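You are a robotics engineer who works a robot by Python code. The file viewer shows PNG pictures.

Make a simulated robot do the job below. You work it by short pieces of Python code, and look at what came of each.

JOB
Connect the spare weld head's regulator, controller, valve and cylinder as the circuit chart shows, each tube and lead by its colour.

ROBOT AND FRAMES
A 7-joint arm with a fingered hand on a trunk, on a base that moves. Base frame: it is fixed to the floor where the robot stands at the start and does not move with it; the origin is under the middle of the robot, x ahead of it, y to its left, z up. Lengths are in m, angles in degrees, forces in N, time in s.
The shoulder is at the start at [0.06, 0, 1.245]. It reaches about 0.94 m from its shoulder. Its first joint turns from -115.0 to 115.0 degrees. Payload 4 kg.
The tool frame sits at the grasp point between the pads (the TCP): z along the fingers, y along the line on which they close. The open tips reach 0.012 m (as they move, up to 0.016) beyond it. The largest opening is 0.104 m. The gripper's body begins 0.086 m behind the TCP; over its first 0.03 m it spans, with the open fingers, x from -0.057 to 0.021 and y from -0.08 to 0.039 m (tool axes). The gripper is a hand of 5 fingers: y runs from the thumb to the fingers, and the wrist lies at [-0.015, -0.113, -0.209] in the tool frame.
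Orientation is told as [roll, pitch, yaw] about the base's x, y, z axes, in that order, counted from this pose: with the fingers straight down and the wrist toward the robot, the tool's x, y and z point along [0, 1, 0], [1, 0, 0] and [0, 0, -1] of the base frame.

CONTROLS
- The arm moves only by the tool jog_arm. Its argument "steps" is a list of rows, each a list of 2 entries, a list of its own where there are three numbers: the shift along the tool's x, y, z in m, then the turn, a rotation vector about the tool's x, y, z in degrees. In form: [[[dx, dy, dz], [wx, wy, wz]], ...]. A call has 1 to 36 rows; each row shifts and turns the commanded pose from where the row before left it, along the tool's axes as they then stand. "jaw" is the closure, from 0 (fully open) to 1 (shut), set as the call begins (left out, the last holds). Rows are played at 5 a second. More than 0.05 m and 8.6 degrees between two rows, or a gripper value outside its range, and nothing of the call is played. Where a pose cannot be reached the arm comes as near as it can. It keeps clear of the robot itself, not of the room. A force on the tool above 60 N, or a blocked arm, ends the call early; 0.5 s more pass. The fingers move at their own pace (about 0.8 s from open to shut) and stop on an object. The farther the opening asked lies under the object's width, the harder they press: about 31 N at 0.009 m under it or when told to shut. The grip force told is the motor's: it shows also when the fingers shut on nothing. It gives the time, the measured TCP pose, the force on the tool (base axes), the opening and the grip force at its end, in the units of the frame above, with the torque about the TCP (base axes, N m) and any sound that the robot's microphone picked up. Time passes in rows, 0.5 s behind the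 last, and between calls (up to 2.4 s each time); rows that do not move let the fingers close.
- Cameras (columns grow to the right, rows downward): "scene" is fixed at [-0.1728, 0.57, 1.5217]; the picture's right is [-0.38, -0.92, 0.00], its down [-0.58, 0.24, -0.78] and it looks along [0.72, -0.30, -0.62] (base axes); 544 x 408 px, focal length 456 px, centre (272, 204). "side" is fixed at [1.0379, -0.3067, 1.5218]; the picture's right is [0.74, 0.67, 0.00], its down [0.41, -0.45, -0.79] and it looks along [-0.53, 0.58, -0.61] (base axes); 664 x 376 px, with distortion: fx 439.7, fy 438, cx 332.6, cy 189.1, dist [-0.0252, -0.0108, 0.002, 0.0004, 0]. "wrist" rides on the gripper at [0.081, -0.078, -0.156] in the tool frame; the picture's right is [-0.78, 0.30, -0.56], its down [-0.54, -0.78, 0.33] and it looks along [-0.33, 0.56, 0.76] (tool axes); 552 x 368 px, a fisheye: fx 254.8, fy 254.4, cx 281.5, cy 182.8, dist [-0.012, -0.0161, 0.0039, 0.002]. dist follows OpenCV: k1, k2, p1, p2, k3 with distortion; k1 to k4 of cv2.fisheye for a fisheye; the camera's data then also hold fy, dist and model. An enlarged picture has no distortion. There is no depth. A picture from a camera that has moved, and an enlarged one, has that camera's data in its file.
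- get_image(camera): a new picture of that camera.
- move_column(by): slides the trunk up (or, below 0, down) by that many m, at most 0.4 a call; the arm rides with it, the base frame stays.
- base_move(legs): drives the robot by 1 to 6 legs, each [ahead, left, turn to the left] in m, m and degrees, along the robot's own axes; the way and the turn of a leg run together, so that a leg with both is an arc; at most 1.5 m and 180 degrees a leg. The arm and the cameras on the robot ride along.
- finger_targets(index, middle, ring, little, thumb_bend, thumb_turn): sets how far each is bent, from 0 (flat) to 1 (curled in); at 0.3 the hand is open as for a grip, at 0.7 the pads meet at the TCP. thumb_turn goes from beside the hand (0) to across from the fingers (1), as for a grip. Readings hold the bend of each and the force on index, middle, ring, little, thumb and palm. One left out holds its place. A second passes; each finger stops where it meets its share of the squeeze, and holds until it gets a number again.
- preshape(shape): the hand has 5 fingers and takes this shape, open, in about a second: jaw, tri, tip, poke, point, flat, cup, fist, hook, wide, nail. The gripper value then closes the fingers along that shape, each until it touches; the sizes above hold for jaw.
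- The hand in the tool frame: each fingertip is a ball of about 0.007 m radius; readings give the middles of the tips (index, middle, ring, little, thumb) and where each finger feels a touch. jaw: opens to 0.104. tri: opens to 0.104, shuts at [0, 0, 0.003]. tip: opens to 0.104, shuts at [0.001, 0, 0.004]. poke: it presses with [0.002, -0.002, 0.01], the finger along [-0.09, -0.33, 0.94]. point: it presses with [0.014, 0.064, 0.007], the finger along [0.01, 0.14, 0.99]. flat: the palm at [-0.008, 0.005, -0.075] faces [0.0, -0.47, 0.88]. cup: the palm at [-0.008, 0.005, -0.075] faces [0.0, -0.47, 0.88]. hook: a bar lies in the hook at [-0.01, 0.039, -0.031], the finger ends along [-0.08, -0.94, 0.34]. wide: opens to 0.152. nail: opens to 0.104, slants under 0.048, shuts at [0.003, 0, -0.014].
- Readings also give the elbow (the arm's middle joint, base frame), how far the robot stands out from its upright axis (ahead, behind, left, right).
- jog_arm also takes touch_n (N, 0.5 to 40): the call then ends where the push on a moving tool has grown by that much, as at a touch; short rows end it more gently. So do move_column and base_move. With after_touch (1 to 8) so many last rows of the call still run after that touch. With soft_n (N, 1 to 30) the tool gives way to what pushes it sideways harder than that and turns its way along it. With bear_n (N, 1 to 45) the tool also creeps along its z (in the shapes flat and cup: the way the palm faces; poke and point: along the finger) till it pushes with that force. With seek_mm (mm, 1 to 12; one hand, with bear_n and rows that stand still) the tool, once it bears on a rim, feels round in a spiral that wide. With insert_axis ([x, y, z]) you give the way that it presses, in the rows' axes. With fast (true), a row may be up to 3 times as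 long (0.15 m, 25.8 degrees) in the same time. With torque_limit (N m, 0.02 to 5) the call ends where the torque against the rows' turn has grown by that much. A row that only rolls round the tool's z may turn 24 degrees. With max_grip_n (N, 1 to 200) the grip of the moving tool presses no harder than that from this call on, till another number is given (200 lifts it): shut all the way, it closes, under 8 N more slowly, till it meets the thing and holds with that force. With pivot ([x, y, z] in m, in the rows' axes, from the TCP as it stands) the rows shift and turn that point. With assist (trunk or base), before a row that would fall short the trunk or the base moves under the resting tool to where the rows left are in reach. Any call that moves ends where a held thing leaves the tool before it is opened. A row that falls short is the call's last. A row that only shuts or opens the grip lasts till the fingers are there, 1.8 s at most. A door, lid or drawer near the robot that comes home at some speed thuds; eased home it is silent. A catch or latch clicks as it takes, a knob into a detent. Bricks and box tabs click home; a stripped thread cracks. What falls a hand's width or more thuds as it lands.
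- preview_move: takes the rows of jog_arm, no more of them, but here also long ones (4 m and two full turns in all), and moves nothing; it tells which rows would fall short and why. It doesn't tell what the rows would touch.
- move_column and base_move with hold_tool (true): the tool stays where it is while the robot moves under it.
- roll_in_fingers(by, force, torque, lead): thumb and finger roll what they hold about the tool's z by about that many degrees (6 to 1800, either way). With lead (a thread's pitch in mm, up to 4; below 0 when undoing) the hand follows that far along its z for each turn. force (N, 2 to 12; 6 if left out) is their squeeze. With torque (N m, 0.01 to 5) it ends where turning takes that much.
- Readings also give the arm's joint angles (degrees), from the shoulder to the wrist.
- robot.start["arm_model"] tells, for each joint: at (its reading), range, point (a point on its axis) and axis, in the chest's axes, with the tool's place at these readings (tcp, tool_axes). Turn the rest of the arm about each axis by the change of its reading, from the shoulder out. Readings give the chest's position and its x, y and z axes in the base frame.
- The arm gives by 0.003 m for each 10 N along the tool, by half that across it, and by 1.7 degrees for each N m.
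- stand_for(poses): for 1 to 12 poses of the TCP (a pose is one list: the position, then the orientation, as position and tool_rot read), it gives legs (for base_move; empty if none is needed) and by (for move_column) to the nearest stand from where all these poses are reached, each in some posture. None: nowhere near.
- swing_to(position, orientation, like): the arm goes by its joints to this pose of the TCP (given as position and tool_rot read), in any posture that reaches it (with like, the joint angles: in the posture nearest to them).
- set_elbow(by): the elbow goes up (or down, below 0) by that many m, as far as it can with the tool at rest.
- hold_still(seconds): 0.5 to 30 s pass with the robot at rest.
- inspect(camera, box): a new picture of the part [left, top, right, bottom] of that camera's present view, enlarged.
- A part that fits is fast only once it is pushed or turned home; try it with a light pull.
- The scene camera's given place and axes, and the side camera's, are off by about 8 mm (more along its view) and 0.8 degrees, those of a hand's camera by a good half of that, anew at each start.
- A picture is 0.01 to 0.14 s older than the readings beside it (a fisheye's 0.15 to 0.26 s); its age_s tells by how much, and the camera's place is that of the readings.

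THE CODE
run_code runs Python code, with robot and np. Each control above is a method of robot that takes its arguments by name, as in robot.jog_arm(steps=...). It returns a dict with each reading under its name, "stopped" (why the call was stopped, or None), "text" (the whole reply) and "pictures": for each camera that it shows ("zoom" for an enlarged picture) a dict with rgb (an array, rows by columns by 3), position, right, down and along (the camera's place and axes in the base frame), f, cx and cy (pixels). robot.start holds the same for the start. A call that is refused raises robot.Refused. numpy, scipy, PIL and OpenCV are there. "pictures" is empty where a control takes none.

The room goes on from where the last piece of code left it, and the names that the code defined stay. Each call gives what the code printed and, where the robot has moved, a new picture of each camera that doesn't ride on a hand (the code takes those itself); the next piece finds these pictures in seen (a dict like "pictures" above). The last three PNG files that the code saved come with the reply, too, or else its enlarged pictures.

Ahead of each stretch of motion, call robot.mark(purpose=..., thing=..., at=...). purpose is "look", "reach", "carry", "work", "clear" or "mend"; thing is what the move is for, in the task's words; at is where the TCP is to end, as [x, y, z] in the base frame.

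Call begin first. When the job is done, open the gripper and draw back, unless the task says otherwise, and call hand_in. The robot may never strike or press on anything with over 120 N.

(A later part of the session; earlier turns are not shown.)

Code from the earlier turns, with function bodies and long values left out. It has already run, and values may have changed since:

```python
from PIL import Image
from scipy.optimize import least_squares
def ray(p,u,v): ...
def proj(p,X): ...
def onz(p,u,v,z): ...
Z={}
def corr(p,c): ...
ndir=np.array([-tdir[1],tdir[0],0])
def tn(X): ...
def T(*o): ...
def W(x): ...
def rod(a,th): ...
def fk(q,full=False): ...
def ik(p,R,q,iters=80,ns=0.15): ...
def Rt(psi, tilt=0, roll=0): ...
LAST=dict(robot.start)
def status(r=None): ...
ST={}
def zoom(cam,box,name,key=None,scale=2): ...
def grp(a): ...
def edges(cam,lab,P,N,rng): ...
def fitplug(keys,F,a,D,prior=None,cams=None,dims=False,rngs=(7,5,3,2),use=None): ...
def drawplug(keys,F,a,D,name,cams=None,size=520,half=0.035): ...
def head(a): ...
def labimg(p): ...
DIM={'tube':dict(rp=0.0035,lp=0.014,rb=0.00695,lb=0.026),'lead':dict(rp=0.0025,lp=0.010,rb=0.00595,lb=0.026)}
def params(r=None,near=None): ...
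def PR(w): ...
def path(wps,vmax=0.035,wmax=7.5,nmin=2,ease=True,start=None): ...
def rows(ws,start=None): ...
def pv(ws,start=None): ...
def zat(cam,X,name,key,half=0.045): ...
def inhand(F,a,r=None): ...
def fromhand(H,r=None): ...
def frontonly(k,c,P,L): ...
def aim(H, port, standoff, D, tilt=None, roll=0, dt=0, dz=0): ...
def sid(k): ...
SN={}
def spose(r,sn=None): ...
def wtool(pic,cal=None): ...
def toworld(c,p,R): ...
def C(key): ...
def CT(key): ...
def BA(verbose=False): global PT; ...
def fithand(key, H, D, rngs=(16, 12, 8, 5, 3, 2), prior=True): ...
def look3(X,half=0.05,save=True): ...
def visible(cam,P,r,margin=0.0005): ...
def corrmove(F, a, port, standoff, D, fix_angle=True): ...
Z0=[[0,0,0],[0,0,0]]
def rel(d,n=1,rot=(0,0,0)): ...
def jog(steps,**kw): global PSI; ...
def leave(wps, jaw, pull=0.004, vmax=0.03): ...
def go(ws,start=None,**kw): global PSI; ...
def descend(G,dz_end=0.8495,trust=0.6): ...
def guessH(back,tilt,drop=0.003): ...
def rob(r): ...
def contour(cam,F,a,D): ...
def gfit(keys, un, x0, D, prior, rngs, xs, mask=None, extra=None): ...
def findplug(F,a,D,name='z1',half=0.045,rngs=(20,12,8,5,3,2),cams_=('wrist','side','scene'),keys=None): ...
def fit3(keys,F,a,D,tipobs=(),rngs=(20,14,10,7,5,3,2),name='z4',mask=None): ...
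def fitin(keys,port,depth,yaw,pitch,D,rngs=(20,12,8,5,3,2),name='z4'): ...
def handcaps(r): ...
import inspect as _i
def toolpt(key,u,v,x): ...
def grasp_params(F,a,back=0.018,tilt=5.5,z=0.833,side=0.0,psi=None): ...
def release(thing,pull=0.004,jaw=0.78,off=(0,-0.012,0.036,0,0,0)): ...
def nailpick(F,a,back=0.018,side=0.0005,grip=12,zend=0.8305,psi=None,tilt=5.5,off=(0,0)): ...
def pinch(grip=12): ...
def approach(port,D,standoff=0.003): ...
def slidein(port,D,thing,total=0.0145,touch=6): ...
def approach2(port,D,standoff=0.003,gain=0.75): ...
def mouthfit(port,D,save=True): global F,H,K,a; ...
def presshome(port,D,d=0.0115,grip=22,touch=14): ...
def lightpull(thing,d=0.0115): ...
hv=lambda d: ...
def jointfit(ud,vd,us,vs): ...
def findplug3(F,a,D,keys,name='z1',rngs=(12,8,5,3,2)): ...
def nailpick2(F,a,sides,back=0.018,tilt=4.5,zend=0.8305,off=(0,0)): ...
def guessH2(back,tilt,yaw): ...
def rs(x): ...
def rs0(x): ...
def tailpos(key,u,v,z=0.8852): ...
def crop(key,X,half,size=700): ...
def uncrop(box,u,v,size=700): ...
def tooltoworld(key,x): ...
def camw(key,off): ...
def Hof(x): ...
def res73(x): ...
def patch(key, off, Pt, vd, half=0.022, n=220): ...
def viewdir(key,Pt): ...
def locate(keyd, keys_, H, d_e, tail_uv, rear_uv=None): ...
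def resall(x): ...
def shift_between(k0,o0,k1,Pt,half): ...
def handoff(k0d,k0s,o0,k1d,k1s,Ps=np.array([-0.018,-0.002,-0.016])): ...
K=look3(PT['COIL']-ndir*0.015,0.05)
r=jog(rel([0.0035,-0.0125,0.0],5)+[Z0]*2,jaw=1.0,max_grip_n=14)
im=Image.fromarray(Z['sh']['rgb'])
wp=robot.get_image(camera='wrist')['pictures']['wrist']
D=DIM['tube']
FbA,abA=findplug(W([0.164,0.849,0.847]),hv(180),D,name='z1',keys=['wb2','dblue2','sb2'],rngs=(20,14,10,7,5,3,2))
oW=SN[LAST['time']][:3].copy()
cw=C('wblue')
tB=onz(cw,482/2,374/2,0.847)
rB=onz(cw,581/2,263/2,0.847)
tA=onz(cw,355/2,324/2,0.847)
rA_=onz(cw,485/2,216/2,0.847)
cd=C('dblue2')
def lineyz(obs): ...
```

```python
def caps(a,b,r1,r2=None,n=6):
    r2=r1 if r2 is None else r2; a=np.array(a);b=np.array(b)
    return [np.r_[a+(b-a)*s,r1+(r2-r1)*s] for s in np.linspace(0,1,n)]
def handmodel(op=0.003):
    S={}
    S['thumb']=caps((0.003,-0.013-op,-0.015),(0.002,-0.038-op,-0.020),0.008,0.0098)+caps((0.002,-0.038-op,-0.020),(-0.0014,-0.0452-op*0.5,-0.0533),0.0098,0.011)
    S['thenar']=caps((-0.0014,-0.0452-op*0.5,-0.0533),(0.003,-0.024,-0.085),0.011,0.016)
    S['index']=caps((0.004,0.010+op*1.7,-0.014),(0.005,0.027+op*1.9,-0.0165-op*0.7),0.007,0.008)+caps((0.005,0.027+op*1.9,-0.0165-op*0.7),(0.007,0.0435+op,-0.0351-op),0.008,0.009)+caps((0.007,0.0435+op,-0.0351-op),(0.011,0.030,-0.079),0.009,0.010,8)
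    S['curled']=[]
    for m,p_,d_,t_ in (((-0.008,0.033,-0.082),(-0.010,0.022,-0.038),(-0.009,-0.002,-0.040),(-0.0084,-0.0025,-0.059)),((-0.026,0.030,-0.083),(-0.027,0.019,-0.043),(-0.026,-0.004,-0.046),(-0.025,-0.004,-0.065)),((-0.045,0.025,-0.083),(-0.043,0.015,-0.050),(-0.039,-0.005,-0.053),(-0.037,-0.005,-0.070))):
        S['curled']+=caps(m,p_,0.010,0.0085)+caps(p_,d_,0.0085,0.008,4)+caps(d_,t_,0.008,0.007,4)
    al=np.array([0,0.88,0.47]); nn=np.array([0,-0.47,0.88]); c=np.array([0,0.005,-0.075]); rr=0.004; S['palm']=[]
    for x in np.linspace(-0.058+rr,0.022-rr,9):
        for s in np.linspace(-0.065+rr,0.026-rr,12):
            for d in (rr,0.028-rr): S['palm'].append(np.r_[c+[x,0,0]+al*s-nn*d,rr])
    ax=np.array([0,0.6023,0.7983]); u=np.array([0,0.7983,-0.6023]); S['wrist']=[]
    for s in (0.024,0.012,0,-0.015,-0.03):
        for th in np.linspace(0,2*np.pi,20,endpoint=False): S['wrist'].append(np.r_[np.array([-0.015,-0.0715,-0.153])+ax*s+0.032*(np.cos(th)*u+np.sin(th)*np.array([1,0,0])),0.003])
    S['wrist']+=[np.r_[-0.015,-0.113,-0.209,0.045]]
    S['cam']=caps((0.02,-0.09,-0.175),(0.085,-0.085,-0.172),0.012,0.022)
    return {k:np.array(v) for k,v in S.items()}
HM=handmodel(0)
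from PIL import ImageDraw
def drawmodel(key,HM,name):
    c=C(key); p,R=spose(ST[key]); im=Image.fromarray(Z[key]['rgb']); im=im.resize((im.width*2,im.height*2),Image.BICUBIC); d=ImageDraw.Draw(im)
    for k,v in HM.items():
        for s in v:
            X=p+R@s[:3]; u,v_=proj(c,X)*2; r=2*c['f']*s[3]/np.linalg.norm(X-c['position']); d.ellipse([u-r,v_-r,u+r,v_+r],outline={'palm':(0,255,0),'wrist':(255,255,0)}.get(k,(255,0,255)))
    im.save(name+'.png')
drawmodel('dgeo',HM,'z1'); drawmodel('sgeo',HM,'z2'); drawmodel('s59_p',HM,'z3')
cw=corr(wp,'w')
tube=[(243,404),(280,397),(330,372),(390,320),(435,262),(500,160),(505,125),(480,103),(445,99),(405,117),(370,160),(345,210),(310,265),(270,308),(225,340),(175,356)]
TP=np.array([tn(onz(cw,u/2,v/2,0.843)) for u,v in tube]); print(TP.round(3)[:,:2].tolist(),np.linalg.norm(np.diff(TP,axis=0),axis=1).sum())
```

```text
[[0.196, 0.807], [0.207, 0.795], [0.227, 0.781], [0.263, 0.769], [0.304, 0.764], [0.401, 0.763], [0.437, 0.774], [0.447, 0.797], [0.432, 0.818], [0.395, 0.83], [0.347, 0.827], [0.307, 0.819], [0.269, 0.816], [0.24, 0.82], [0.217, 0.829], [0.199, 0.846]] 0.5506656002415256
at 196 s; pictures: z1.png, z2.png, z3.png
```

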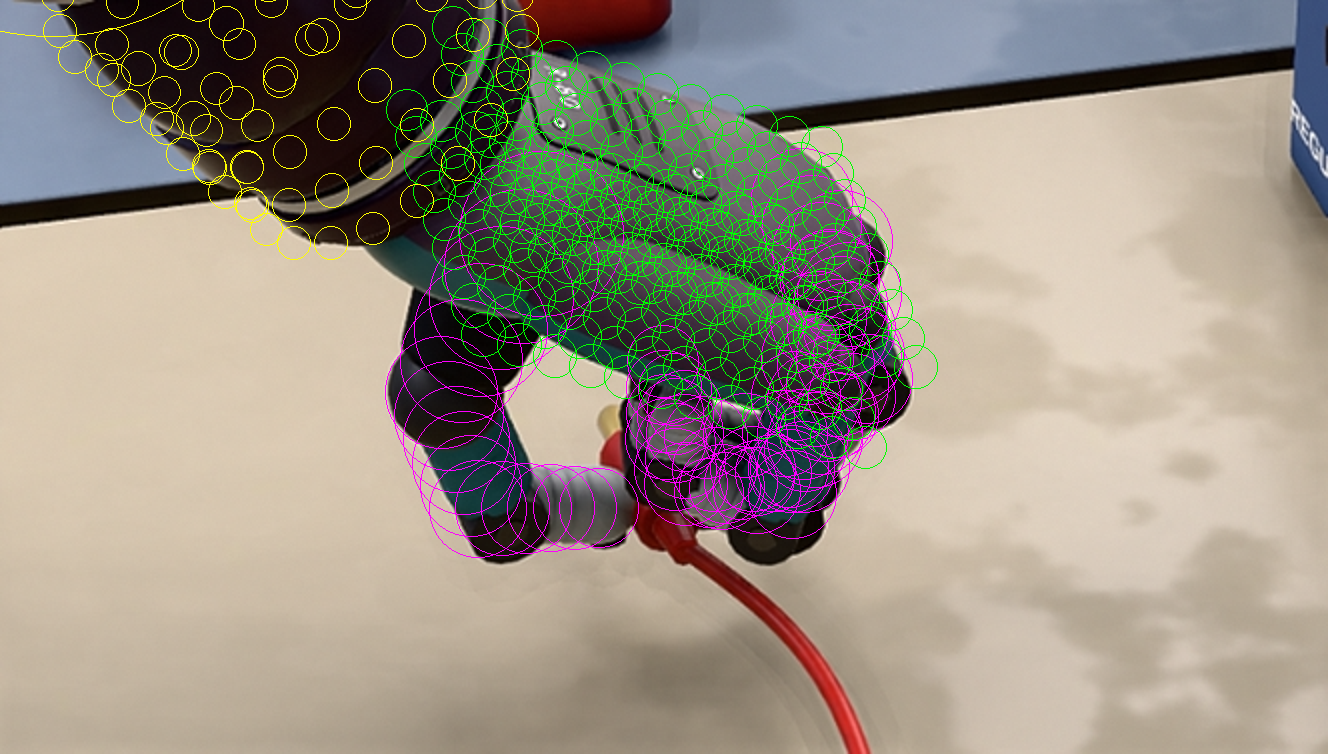

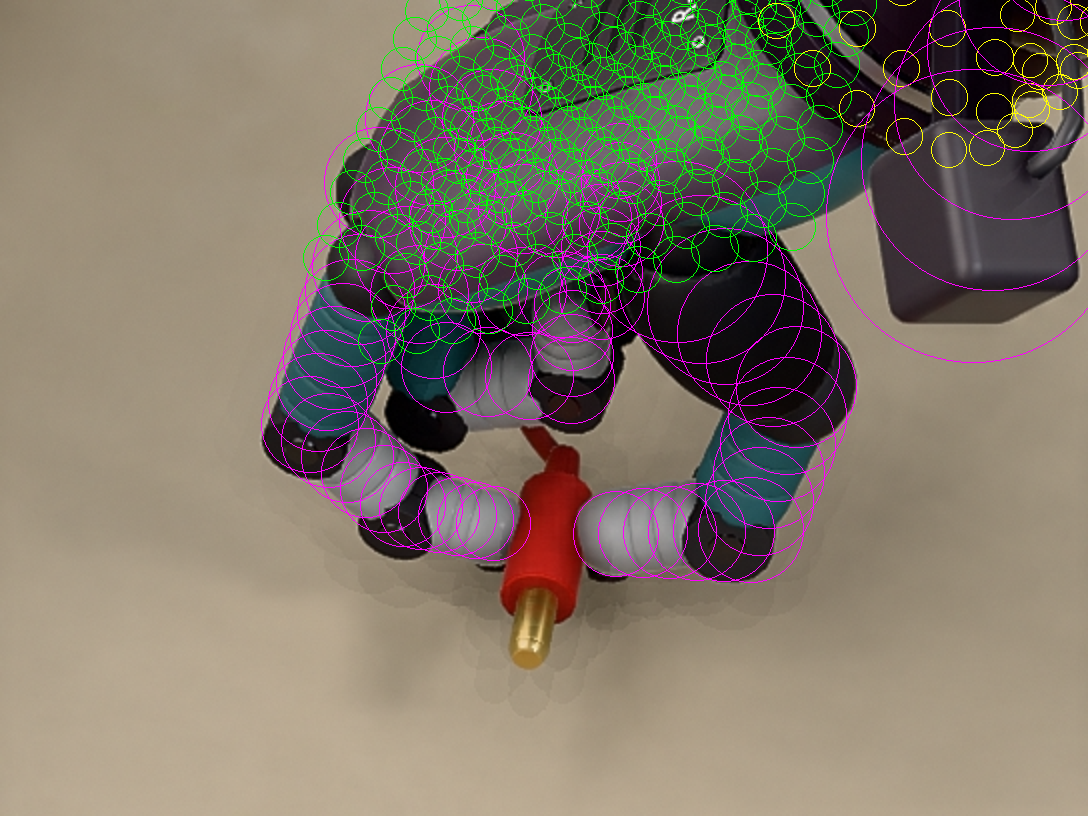

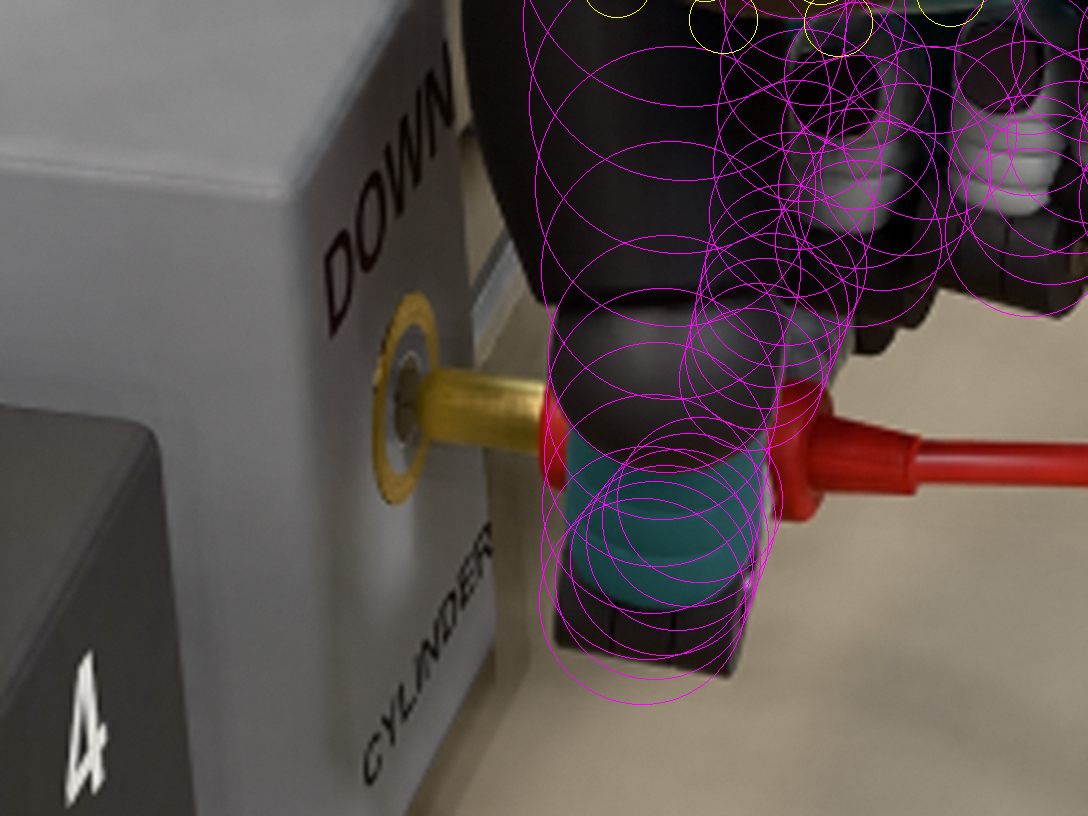

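```python
_hm=handmodel
def handmodel2(op):
    S=_hm(op)
    S['thumb']=np.array(caps((0.003,-0.013-op,-0.015),(0.002,-0.0355-op,-0.019),0.008,0.0095)+caps((0.002,-0.0355-op,-0.019),(-0.0014,-0.0452-op*0.5,-0.0533),0.0095,0.011))
    S['thenar']=np.array(caps((-0.0014,-0.0452-op*0.5,-0.0533),(0.005,-0.030,-0.080),0.011,0.0165)+caps((0.005,-0.030,-0.080),(0.004,-0.02,-0.09),0.0165,0.015,3))
    ex=[]
    for p_,d_ in (((-0.010,0.022,-0.031),(-0.009,-0.001,-0.037)),((-0.027,0.020,-0.035),(-0.026,-0.002,-0.042)),((-0.042,0.016,-0.041),(-0.039,-0.003,-0.049))): ex+=caps(p_,d_,0.0085,0.008,4)
    S['curled']=np.r_[S['curled'],ex]
    S['palm']=np.r_[S['palm'],[[x,y,z,0.004] for x in np.linspace(-0.04,0.008,7) for y,z in ((-0.056,-0.111),(-0.063,-0.114),(-0.070,-0.118))]]
    return S
OBS={'valve':([0.189,0.70,0.84],[0.417,0.759,0.925]),'coil':([0.194,0.708,0.925],[0.2435,0.751,0.945]),'ctrl':([0.027,0.70,0.84],[0.147,0.7595,0.934]),
     'chart':([0.03,0.821,0.975],[0.585,0.85,1.19]),'flange':([0.188,0.759,0.84],[0.417,0.777,0.8435]),'screw':([0.195,0.765,0.84],[0.203,0.773,0.849]),'cflange':([0.027,0.759,0.84],[0.147,0.778,0.8435]),
     'stud':([0.292,0.722,0.925],[0.308,0.738,0.947]),'reg':([-0.073,0.70,0.84],[-0.005,0.76,0.925]),'knob':([-0.055,0.714,0.925],[-0.022,0.746,0.956]),
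     'gH':([0.111,0.664,0.879],[0.124,0.70,0.892]),'gC':([0.211,0.664,0.879],[0.224,0.70,0.892])}
def clear(w,HM,top=4,skip=()):
    Rl=Rt(*w[3:]); out=[]
    for k,v in HM.items():
        P=w[:3]+v[:,:3]@Rl.T
        for o,(lo,hi) in OBS.items():
            if o in skip: continue
            dd=np.maximum(np.array(lo)-P,P-np.array(hi)); d=np.linalg.norm(np.maximum(dd,0),axis=1)+np.minimum(dd.max(1),0)-v[:,3]; out.append((round(d.min()*1e3,1),k,o))
    return sorted(out)[:top]
HM=handmodel2(0.002)
FbB,abB=findplug(W([0.1607,0.809,0.847]),hv(175.4),D,name='z1',keys=['wb2'],rngs=(14,10,7,5,3,2))
SN[LAST['time']]=np.r_[oW,0,0,0]
print(tn(FbB))
def pinchpose(tp,n_index,psi,tilt,roll,h=0.0,iy=0.0155):
    # pose with the index tip ball at (t of the pinch, n_index), h above its place on the bench
    Rl=Rt(psi,tilt,roll); it=np.array([0.0035,iy,-0.0138]); mid=np.array([0.0035,0,-0.0145])
    return np.r_[tp-(Rl@mid)[0],n_index-(Rl@it)[1],0.8466+h-(Rl@it)[2],psi,tilt,roll]
for tp,psi,tilt,roll in ((0.1735,175,2,7),(0.1735,175,2,10),(0.175,174,2,10),(0.176,174,0,10),(0.176,174,2,13),(0.173,177,3,10)):
    w=pinchpose(tp,0.8155,psi,tilt,roll); print(w.round(4),clear(w,HM,5))
```

```text
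plug F [0.1612 0.8084 0.8469] (175.4, 0.0) pose off [-0.   0.  -0.5] [68]
[0.1612 0.8084 0.8469]
[  0.1763   0.7982   0.8347 175.       2.       7.    ] [(np.float64(1.4), 'palm', 'coil'), (np.float64(1.9), 'thenar', 'valve'), (np.float64(1.9), 'thumb', 'valve'), (np.float64(10.2), 'thumb', 'flange'), (np.float64(10.3), 'wrist', 'coil')]
[  0.1763   0.7976   0.8356 175.       2.      10.    ] [(np.float64(1.8), 'thenar', 'valve'), (np.float64(1.8), 'thumb', 'valve'), (np.float64(6.6), 'palm', 'coil'), (np.float64(11.2), 'thumb', 'flange'), (np.float64(14.5), 'wrist', 'coil')]
[  0.1777   0.7976   0.8356 174.       2.      10.    ] [(np.float64(1.0), 'thenar', 'valve'), (np.float64(1.0), 'thumb', 'valve'), (np.float64(6.2), 'palm', 'coil'), (np.float64(10.3), 'thumb', 'flange'), (np.float64(14.4), 'thumb', 'screw')]
[  0.1792   0.7976   0.8357 174.       0.      10.    ] [(np.float64(1.4), 'thenar', 'valve'), (np.float64(1.4), 'thumb', 'valve'), (np.float64(7.8), 'palm', 'coil'), (np.float64(9.6), 'thumb', 'flange'), (np.float64(13.6), 'thumb', 'screw')]
[  0.1786   0.7971   0.8365 174.       2.      13.    ] [(np.float64(0.6), 'thenar', 'valve'), (np.float64(0.6), 'thumb', 'valve'), (np.float64(10.8), 'thumb', 'flange'), (np.float64(12.0), 'palm', 'coil'), (np.float64(14.3), 'thumb', 'screw')]
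[  0.1756   0.7977   0.8355 177.       3.      10.    ] [(np.float64(0.3), 'thenar', 'valve'), (np.float64(0.3), 'thumb', 'valve'), (np.float64(6.9), 'palm', 'coil'), (np.float64(11.1), 'thumb', 'flange'), (np.float64(13.8), 'wrist', 'coil')]
at 196 s; pictures: z1.png
```

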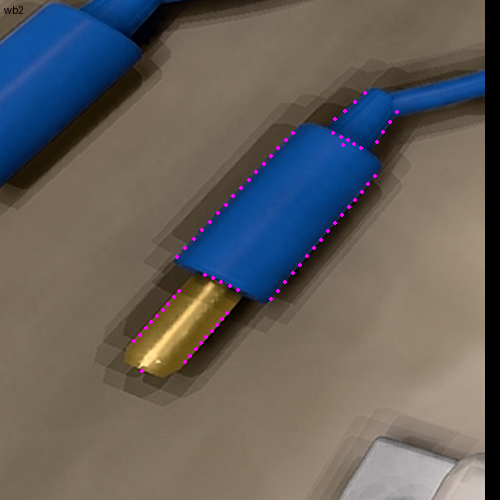

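```python
FbB=W([0.1603,0.809,0.847])
def minclear(w): return clear(w,HM,1)[0][0]
for z in (0.98,0.96,0.94,0.92,0.90,0.885,0.87,0.855):
    best=[]
    for roll in (-10,-5,0,5,10):
        c=[(minclear(np.array([t,n,z,175,2,roll])),t,n) for t in (0.170,0.173) for n in np.arange(0.73,0.812,0.004)]
        best.append((roll,)+tuple(np.round(max(c),3)))
    print(z,[(b[0],float(b[1]),float(b[2]),float(b[3])) for b in best])
```

```text
0.98 [(-10, 43.3, 0.173, 0.73), (-5, 39.6, 0.173, 0.73), (0, 36.2, 0.173, 0.73), (5, 33.1, 0.173, 0.73), (10, 30.4, 0.173, 0.73)]
0.96 [(-10, 30.9, 0.17, 0.73), (-5, 32.0, 0.17, 0.734), (0, 32.3, 0.17, 0.73), (5, 31.3, 0.17, 0.73), (10, 30.0, 0.17, 0.73)]
0.94 [(-10, 17.9, 0.173, 0.73), (-5, 19.1, 0.17, 0.73), (0, 20.5, 0.17, 0.742), (5, 20.9, 0.17, 0.742), (10, 19.1, 0.17, 0.742)]
0.92 [(-10, 7.5, 0.173, 0.766), (-5, 8.1, 0.173, 0.766), (0, 9.1, 0.173, 0.762), (5, 9.2, 0.173, 0.758), (10, 8.8, 0.173, 0.754)]
0.9 [(-10, 5.9, 0.173, 0.782), (-5, 5.1, 0.173, 0.778), (0, 4.5, 0.173, 0.774), (5, 4.5, 0.173, 0.766), (10, 3.4, 0.173, 0.762)]
0.885 [(-10, 5.4, 0.173, 0.786), (-5, 5.4, 0.173, 0.782), (0, 3.2, 0.173, 0.778), (5, 3.6, 0.173, 0.774), (10, 4.6, 0.173, 0.77)]
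0.87 [(-10, 5.9, 0.173, 0.81), (-5, 5.9, 0.173, 0.802), (0, 6.2, 0.17, 0.794), (5, 7.7, 0.17, 0.786), (10, 8.7, 0.17, 0.782)]
0.855 [(-10, -0.8, 0.173, 0.81), (-5, 5.4, 0.173, 0.81), (0, 9.3, 0.17, 0.81), (5, 9.2, 0.17, 0.81), (10, 8.6, 0.17, 0.802)]
at 196 s; pictures: none, as the robot has not moved
```

```python
ALL=np.vstack(list(HM.values())); LO=np.array([OBS[k][0] for k in OBS]); HI=np.array([OBS[k][1] for k in OBS])
def dists(w,ALL=ALL):
    P=w[:3]+ALL[:,:3]@Rt(*w[3:]).T; dd=np.maximum(LO[:,None]-P[None],P[None]-HI[:,None])
    return (np.linalg.norm(np.maximum(dd,0),axis=2)+np.minimum(dd.max(2),0)-ALL[None,:,3]).min(1)
zs=np.array([0.97,0.95,0.93,0.915,0.90,0.8875,0.875,0.865,0.855])
whov=pinchpose(0.1730,0.8225,175,2,10,h=0.0194); print(whov,clear(whov,HM,3))
x0=np.c_[np.full(8,0.172),[0.72,0.735,0.75,0.76,0.768,0.775,0.786,0.796],np.full(8,175),np.zeros(8),[0,0,0,0,2,4,7,9]]
SC=np.array([0.01,0.01,6,5,5])
def build(x): return np.r_[np.insert(x.reshape(8,5)*SC,2,zs[:8],axis=1),[whov]]
def rs(x):
    Wp=build(x); mid=np.r_[Wp[:-1],(Wp[1:]+Wp[:-1])/2]
    d=np.array([dists(w) for w in mid]).ravel()
    Y=np.delete(Wp,2,1)/SC; sl=np.diff(Y,axis=0)/(-np.diff(Wp[:,2]))[:,None]*0.012
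    return np.r_[np.maximum(0.014-d,0)/0.002,(np.diff(sl,axis=0)*1.6).ravel(),(sl[:,[0,2,3,4]]*0.5).ravel()]
s=least_squares(rs,(x0/SC).ravel(),diff_step=1e-3,max_nfev=40); WB=build(s.x)
for w in WB: print(w.round(4),[(float(c[0]),c[1],c[2]) for c in clear(w,HM,3)])
```

```text
[  0.1758   0.8046   0.855  175.       2.      10.    ] [(np.float64(5.1), 'thenar', 'valve'), (np.float64(5.1), 'thumb', 'valve'), (np.float64(6.9), 'palm', 'chart')]
[  0.1757   0.7273   0.97   190.9384 -17.2922  -6.6402] [(34.5, 'thumb', 'coil'), (40.9, 'index', 'coil'), (45.6, 'thumb', 'ctrl')]
[  0.1747   0.7432   0.95   189.3688 -17.8931  -5.7614] [(18.6, 'thumb', 'coil'), (27.3, 'index', 'ctrl'), (27.6, 'index', 'coil')]
[  0.173    0.7585   0.93   187.9672 -17.4257  -5.1455] [(13.6, 'thumb', 'coil'), (14.4, 'index', 'ctrl'), (14.4, 'thumb', 'ctrl')]
[  0.1707   0.7679   0.915  187.6381 -15.187   -5.1755] [(10.9, 'thumb', 'valve'), (11.1, 'thumb', 'ctrl'), (13.1, 'index', 'chart')]
[  0.1691   0.7737   0.9    186.5524 -10.3636  -4.9676] [(9.9, 'thumb', 'ctrl'), (10.3, 'curled', 'coil'), (11.3, 'thumb', 'valve')]
[  0.1711   0.7736   0.8875 182.9595  -4.4385   0.1464] [(5.1, 'curled', 'chart'), (5.2, 'palm', 'chart'), (7.3, 'curled', 'valve')]
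[  0.1693   0.7744   0.875  178.1478   0.4294   8.5913] [(9.2, 'curled', 'valve'), (9.3, 'thumb', 'valve'), (9.8, 'thumb', 'ctrl')]
[  0.1694   0.784    0.865  174.9753   1.492   10.3998] [(6.3, 'thenar', 'ctrl'), (8.5, 'thumb', 'ctrl'), (9.0, 'thenar', 'valve')]
[  0.1758   0.8046   0.855  175.       2.      10.    ] [(5.1, 'thenar', 'valve'), (5.1, 'thumb', 'valve'), (6.9, 'palm', 'chart')]
at 196 s; pictures: none, as the robot has not moved
```

```python
wpin=pinchpose(0.1735,0.8155,175,2,10)
IN=[[0.174,0.728,0.965,172,-4,-1],[0.174,0.746,0.94,178,-6,-2],[0.173,0.761,0.92,179,-7,-2],[0.172,0.7715,0.902,179,-6,-1],[0.171,0.7735,0.887,178,-3,3],[0.171,0.778,0.873,176,0,8.5],[0.173,0.790,0.862,175,2,10],[0.1755,0.8015,0.853,175,2,10]]
dense=path(IN[1:],vmax=0.004,wmax=2,start=np.array(IN[0]),ease=False)
for w in dense[::2]: print(w.round(3),[(float(c[0]),c[1],c[2]) for c in clear(w,HM,2)])
w=params(); w1=w+[0,-0.012,0.036,0,0,0]
wsr=path([[0.205,0.665,0.95,105,5,0],[0.18,0.70,0.97,150,0,0],IN[0],IN[1]],start=w1)
print(len(wsr),min(clear(w,HM,1,skip=('gC',))[0] for w in wsr))
allw=np.r_[[w1],wsr,IN[2:],[wpin]]
r=robot.preview_move(steps=rows(allw)); print(len(allw),r['text'])
```

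```text
[  0.174   0.73    0.962 173.032  -4.297  -1.185] [(31.6, 'index', 'coil'), (32.6, 'thumb', 'coil')]
[  0.174   0.735   0.955 174.97   -4.863  -1.536] [(27.2, 'index', 'coil'), (27.5, 'thumb', 'coil')]
[  0.174   0.739   0.949 176.602  -5.382  -1.821] [(23.1, 'thumb', 'coil'), (23.4, 'index', 'coil')]
[  0.174   0.744   0.943 177.734  -5.838  -1.983] [(19.7, 'thumb', 'coil'), (21.1, 'index', 'coil')]
[  0.174   0.749   0.936 178.289  -6.242  -2.   ] [(17.2, 'thumb', 'coil'), (18.7, 'index', 'chart')]
[  0.174   0.754   0.93  178.699  -6.65   -2.   ] [(15.0, 'index', 'chart'), (15.8, 'thumb', 'ctrl')]
[  0.173   0.758   0.924 178.955  -6.944  -2.   ] [(12.9, 'index', 'chart'), (12.9, 'thumb', 'ctrl')]
[  0.173   0.763   0.917 179.     -6.968  -1.97 ] [(10.8, 'curled', 'coil'), (11.1, 'index', 'chart')]
[  0.173   0.767   0.911 179.     -6.684  -1.697] [(8.4, 'curled', 'coil'), (9.2, 'index', 'chart')]
[  0.172   0.771   0.904 179.     -6.154  -1.162] [(7.6, 'index', 'chart'), (8.4, 'curled', 'coil')]
[  0.172   0.772   0.896 178.782  -5.058   0.143] [(5.4, 'curled', 'chart'), (7.6, 'index', 'chart')]
[  0.171   0.773   0.888 178.112  -3.257   2.611] [(2.7, 'curled', 'chart'), (4.5, 'palm', 'chart')]
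[  0.171   0.775   0.881 177.132  -1.603   5.659] [(6.8, 'curled', 'chart'), (7.6, 'curled', 'valve')]
[  0.171   0.778   0.873 176.023  -0.041   8.458] [(9.1, 'thenar', 'ctrl'), (9.2, 'thumb', 'valve')]
[  0.172   0.783   0.867 175.352   1.262   9.519] [(6.9, 'thenar', 'valve'), (6.9, 'thumb', 'valve')]
[  0.173   0.789   0.863 175.006   1.988   9.993] [(4.9, 'thenar', 'valve'), (5.1, 'thumb', 'valve')]
[  0.174   0.795   0.858 175.      2.     10.   ] [(3.8, 'thenar', 'valve'), (3.8, 'thumb', 'valve')]
[  0.175   0.802   0.853 175.      2.     10.   ] [(3.7, 'thenar', 'valve'), (3.7, 'thumb', 'valve')]
15 (np.float64(18.6), 'thumb', 'coil')
23 every row is in reach
fingertips at the last pose, as now bent (base frame): [[0.6, 0.563, 0.846], [0.609, 0.553, 0.892], [0.621, 0.541, 0.897], [0.631, 0.533, 0.903], [0.586, 0.548, 0.851]]
at 196 s; pictures: scene, side
```

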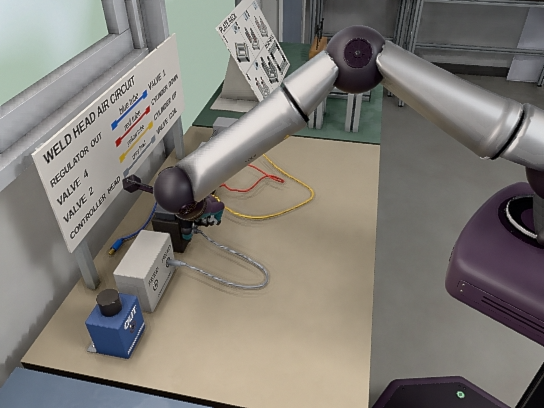

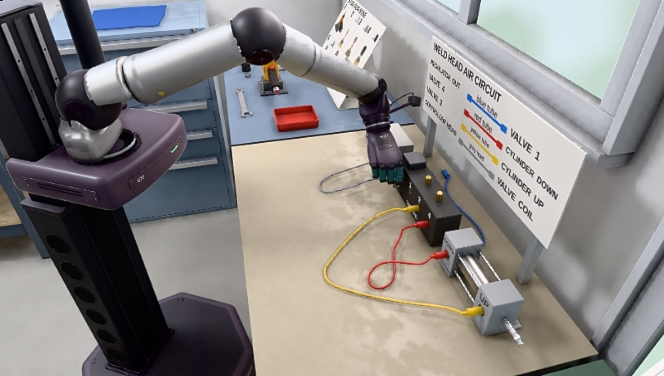

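```python
IN=[[0.174,0.728,0.965,172,-4,-1],[0.174,0.746,0.94,178,-6,-2],[0.173,0.761,0.92,179,-7,-3],[0.172,0.7725,0.902,180,-7,-3],[0.1715,0.7735,0.887,180,-6,0],[0.171,0.7775,0.873,177,-1.5,7],[0.172,0.789,0.862,175,1.5,10],[0.1755,0.8015,0.853,175,2,10]]
dense=path(IN[1:],vmax=0.004,wmax=2,start=np.array(IN[0]),ease=False)
for w in dense[14::2]: print(w.round(3),[(float(c[0]),c[1],c[2]) for c in clear(w,HM,3)])
UPW=[[0.19,0.725,1.05,176,0,-8],[0.24,0.735,1.22,176,2,-20],[0.28,0.78,1.42,176,2,-33],[0.28,0.78,1.55,176,2,-38]]
FW=[[0.28,0.62,1.55,170,2,-30],[0.275,0.48,1.48,160,2,-22],[0.20,0.47,1.30,145,2,-12],[0.04,0.49,1.05,115,2,-4],[-0.035,0.60,0.90,90,2,0],[-0.038,0.66,0.872,86,2,0]]
allw=np.r_[[w1],wsr[2::3],IN[2::2],[wpin],IN[::-2],UPW,FW]
r=robot.preview_move(steps=rows(allw)); print(len(allw),r['text'])
```

```text
[  0.173   0.763   0.917 179.176  -7.     -3.   ] [(10.4, 'curled', 'coil'), (11.5, 'index', 'chart'), (11.5, 'thumb', 'ctrl')]
[  0.172   0.768   0.911 179.623  -7.     -3.   ] [(8.5, 'curled', 'coil'), (9.4, 'index', 'chart'), (10.9, 'thumb', 'ctrl')]
[  0.172   0.772   0.904 179.974  -7.     -3.   ] [(8.5, 'curled', 'coil'), (8.7, 'index', 'chart'), (10.3, 'curled', 'chart')]
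[  0.172   0.773   0.896 180.     -6.824  -2.407] [(8.0, 'curled', 'coil'), (8.5, 'curled', 'chart'), (9.7, 'thumb', 'ctrl')]
[  0.172   0.773   0.888 180.     -6.151  -0.397] [(5.7, 'curled', 'chart'), (6.4, 'curled', 'valve'), (8.6, 'palm', 'chart')]
[  0.171   0.775   0.881 179.221  -4.579   2.593] [(5.3, 'palm', 'chart'), (6.1, 'curled', 'valve'), (6.2, 'curled', 'chart')]
[  0.171   0.776   0.876 177.74   -2.539   5.648] [(7.8, 'thenar', 'ctrl'), (8.9, 'curled', 'valve'), (9.8, 'curled', 'chart')]
[  0.171   0.78    0.87  176.258  -0.438   8.2  ] [(7.3, 'thenar', 'ctrl'), (8.8, 'thenar', 'valve'), (8.8, 'thumb', 'valve')]
[  0.172   0.786   0.864 175.19    1.096   9.742] [(7.0, 'thenar', 'valve'), (7.0, 'thumb', 'valve'), (7.9, 'thenar', 'ctrl')]
[  0.173   0.792   0.86  175.      1.7    10.   ] [(5.3, 'thenar', 'valve'), (5.6, 'thumb', 'valve'), (10.4, 'thenar', 'ctrl')]
[  0.174   0.798   0.855 175.      1.963  10.   ] [(3.9, 'thenar', 'valve'), (3.9, 'thumb', 'valve'), (11.0, 'palm', 'chart')]
24 would fall short: row 18 (row 18: joint 7 at its end (1 is at the shoulder); short by 0.049 m and 2.0 degrees; another posture of the arm reaches the last pose; with assist the robot looks for a place from which the rows are in reach)
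fingertips at the last pose, as now bent (base frame): [[0.35, 0.559, 0.884], [0.334, 0.554, 0.929], [0.322, 0.542, 0.934], [0.313, 0.533, 0.94], [0.334, 0.572, 0.885]]
at 196 s; pictures: scene, side
```

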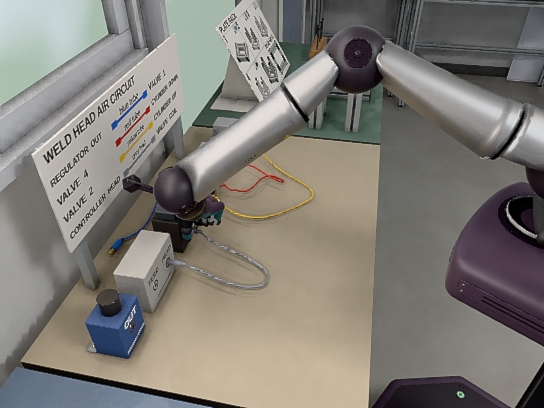

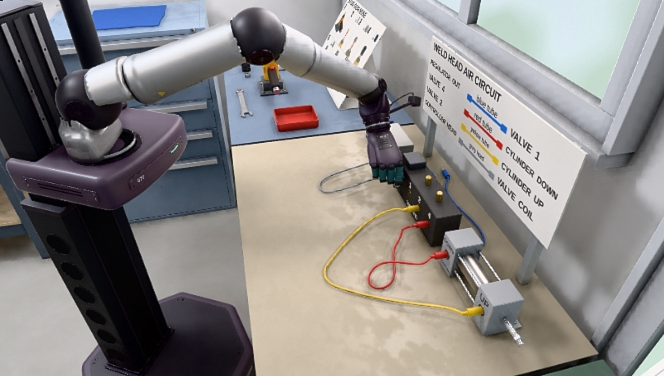

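```python
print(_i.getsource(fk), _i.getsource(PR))
def simik(ws,q=None,step=1):
    q=np.array(LAST['joint angles']) if q is None else q
    cp=np.array(LAST['chest position']); cR=np.array(LAST['chest axes']).T; out=[]
    for w in ws:
        p,R=PR(w); q,e=ik(cR.T@(p-cp),cR.T@R,q,iters=20,ns=0.02); out.append(np.r_[q,e*1e3])
    return np.array(out)
for name,wps in (('a',[[0.205,0.665,0.95,105,5,0],[0.18,0.70,0.97,150,0,0],IN[0],IN[1]]),
                 ('b',[[0.205,0.65,0.95,108,5,-4],[0.185,0.66,0.975,150,0,-16],[0.176,0.70,0.975,178,-4,-15],IN[1]]),
                 ('c',[[0.205,0.645,0.95,108,5,-6],[0.185,0.65,0.975,150,0,-22],[0.176,0.695,0.975,180,-5,-20],IN[1]])):
    wsr=path(wps,start=w1); Q=simik(np.r_[[w1],wsr,IN[2:],[wpin]]); print(name,len(wsr),min(clear(w,HM,1,skip=('gC',))[0] for w in wsr)); print(Q[::2].round(0))
    allw=np.r_[[w1],wsr,IN[2::2],[wpin],IN[::-3],UPW,FW][:36]
    r=robot.preview_move(steps=rows(allw)); print(len(allw),r['text'].split('\n')[0])
```

```text
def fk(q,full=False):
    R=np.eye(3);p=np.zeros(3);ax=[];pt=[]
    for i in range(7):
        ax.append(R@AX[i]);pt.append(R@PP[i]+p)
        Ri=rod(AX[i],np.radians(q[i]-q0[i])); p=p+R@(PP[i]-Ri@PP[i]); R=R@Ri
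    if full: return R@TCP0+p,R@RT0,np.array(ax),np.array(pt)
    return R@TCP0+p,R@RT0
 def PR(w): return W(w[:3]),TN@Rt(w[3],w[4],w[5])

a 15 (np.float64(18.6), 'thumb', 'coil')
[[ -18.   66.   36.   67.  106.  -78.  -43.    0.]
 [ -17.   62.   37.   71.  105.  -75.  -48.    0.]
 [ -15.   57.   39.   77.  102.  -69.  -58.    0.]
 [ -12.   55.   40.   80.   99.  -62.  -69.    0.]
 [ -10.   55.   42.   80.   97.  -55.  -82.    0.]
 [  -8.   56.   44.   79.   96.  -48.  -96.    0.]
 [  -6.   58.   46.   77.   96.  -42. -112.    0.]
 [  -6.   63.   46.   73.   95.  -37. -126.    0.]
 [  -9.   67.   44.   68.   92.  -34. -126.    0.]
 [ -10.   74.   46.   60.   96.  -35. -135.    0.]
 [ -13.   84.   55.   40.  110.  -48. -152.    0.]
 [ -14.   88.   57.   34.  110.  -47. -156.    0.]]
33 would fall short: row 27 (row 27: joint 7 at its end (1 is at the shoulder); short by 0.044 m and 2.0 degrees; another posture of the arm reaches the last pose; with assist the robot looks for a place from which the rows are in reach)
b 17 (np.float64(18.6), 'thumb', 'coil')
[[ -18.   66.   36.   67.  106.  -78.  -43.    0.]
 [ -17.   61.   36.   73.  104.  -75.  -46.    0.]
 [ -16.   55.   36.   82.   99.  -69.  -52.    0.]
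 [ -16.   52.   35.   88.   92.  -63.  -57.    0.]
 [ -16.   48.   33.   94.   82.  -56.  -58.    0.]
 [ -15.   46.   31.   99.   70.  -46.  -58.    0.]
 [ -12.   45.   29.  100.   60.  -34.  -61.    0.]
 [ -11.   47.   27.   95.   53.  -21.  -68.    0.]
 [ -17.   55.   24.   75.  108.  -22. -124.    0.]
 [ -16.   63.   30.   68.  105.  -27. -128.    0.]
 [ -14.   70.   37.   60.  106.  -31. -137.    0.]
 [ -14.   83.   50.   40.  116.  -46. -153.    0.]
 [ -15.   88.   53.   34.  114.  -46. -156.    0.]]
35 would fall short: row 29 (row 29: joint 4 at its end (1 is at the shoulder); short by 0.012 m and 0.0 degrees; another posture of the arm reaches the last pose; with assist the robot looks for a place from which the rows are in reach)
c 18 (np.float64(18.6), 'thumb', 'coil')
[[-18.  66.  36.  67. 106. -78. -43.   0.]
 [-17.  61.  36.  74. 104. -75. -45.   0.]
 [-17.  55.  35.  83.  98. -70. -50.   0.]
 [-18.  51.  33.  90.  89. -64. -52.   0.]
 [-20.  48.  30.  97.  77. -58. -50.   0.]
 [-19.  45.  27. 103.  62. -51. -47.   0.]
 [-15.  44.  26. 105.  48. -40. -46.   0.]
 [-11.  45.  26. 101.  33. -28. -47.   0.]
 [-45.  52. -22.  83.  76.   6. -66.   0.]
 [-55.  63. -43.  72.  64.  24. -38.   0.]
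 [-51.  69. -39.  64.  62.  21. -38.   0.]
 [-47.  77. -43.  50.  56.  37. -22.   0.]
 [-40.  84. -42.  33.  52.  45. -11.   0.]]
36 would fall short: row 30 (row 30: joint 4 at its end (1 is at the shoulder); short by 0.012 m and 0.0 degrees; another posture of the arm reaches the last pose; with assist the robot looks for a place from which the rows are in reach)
at 196 s; pictures: scene, side
```

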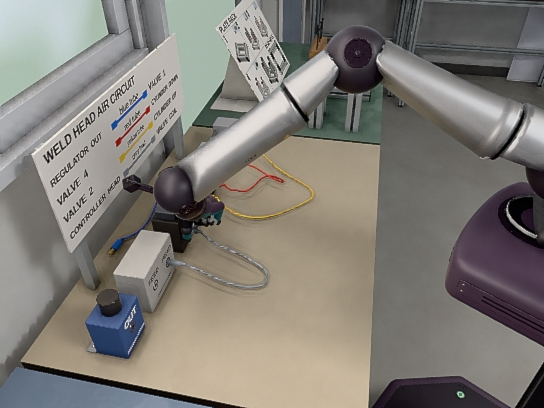

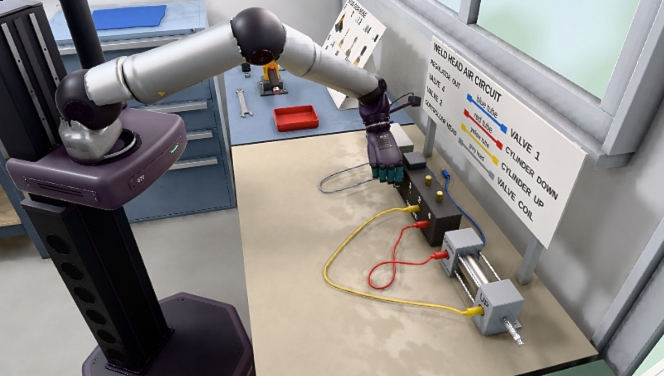

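```python
def lean(t,n,z,psi,back,tilt=2,roll=0):
    # hand at heading psi, leaned toward the robot by 'back' degrees about the bench's long axis
    Rl=rod(np.array([1.,0,0]),np.radians(back))@Rt(psi,tilt,roll)
    s=least_squares(lambda x:(Rt(*x)-Rl).ravel(),[psi,tilt,roll]); return [t,n,z]+s.x.round(2).tolist()
print(lean(0,0,0,180,30,0),lean(0,0,0,90,30,0))
wsr=path([[0.205,0.665,0.95,105,5,0],[0.18,0.70,0.97,150,0,0],IN[0],IN[1]],start=w1)
for psi_top,back,ntop in ((176,45,0.76),(160,45,0.76),(150,50,0.76),(140,50,0.76)):
    UPW=[lean(0.19,0.725,1.05,172,8),lean(0.24,0.725,1.22,(176+psi_top)/2,22),lean(0.28,ntop,1.42,psi_top,back-8),lean(0.28,ntop,1.55,psi_top,back)]
    FW=[lean(0.28,0.62,1.55,psi_top-5,back-5),lean(0.275,0.48,1.48,psi_top-15,back-15),lean(0.20,0.47,1.30,125,18),lean(0.04,0.49,1.05,105,6),[-0.035,0.60,0.90,90,2,0],[-0.038,0.66,0.872,86,2,0]]
    allw=np.r_[[w1],wsr,IN[2::2],[wpin],IN[::-3],UPW,FW][:36]
    r=robot.preview_move(steps=rows(allw)); print(psi_top,back,UPW[-1],len(allw),r['text'].split('\n')[0])
```

```text
[0, 0, 0, 180.0, 0.0, -30.0] [0, 0, 0, 90.0, 30.0, 0.0]
176 45 [0.28, 0.76, 1.55, 174.35, 5.99, -44.86] 33 every row is in reach
160 45 [0.28, 0.76, 1.55, 152.76, 20.88, -41.64] 33 every row is in reach
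150 50 [0.28, 0.76, 1.55, 138.07, 32.79, -41.56] 33 every row is in reach
140 50 [0.28, 0.76, 1.55, 127.45, 39.45, -35.93] 33 every row is in reach
at 196 s; pictures: scene, side
```

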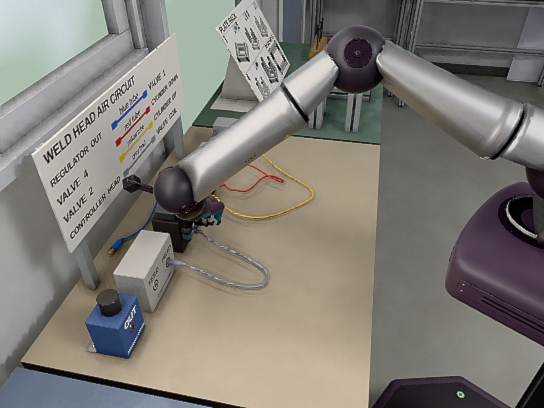

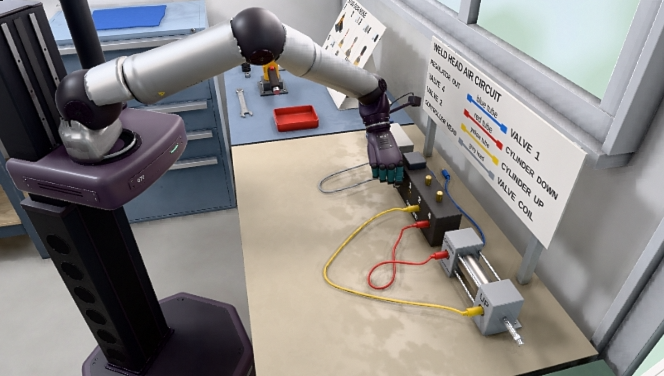

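```python
release('grey plug in VALVE COIL',pull=0.0045,jaw=0.8)
robot.mark(purpose='reach',thing='blue tube, nearer plug',at=W(wpin[:3]).round(3).tolist())
ws=path([[0.205,0.665,0.95,105,5,0],[0.18,0.70,0.97,150,0,0],IN[0],IN[1]])
go(ws,jaw=0.845)
print(LAST['fingertips'])
zat('wrist',W([0.175,0.826,0.847]),None,'wb3',0.045)
F_,a_=findplug(FbA,abA,D,name='z1',keys=['wb3','dblue2','sb2'],rngs=(20,14,10,7,5,3,2))
zat('scene',W([0.17,0.78,0.97]),'z2','sb3',0.11); zat('side',W([0.17,0.77,0.96]),'z3','db3',0.11)
```

```text
t=197.4 stopped None | tcp(t,n,z) [0.2205 0.6711 0.9074] xhead 86.1 zaxis [ 0.01   0.121 -0.993] | F(tn) [0.7 0.5 0. ] gap 0.0215 grip 0.1 ff [0.0, 0.1, 0.0, 0.0, 0.0, 0.1] | q [-18.3, 66.4, 36.3, 66.1, 105.4, -77.8, -42.9] chest z 1.1542 {}
    err mm/deg [ 1.8  0.6 -2.4 -0.2 -0.1 -0.1] tips [0.0018, 0.0173, -0.0137] [0.0025, -0.0189, -0.0151] 
t=201.0 stopped None | tcp(t,n,z) [0.1724 0.7461 0.9401] xhead 177.8 zaxis [ 0.101  0.033 -0.994] | F(tn) [ 0.1 -0.4  0.3] gap 0.0157 grip 0.1 ff [0.0, 0.1, 0.0, 0.1, 0.1, 0.0] | q [-5.5, 65.4, 48.7, 71.6, 91.5, -37.5, -125.9] chest z 1.1543 {}
    err mm/deg [-1.6  0.1  0.1  0.   0.3 -0.1] tips [0.003, 0.0149, -0.0131] [0.0024, -0.0164, -0.0142] 
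[[0.003, 0.0149, -0.0131], [-0.008, -0.004, -0.0475], [-0.0251, -0.0065, -0.0551], [-0.0382, -0.0084, -0.0627], [0.0024, -0.0164, -0.0142]]
plug F [0.1631 0.8485 0.8469] (175.5, 0.0) pose off [ 0.3 -1.6 -0.3] [63, 62, 64]
at 201 s; pictures: scene, side, z1.png, z2.png, z3.png
```

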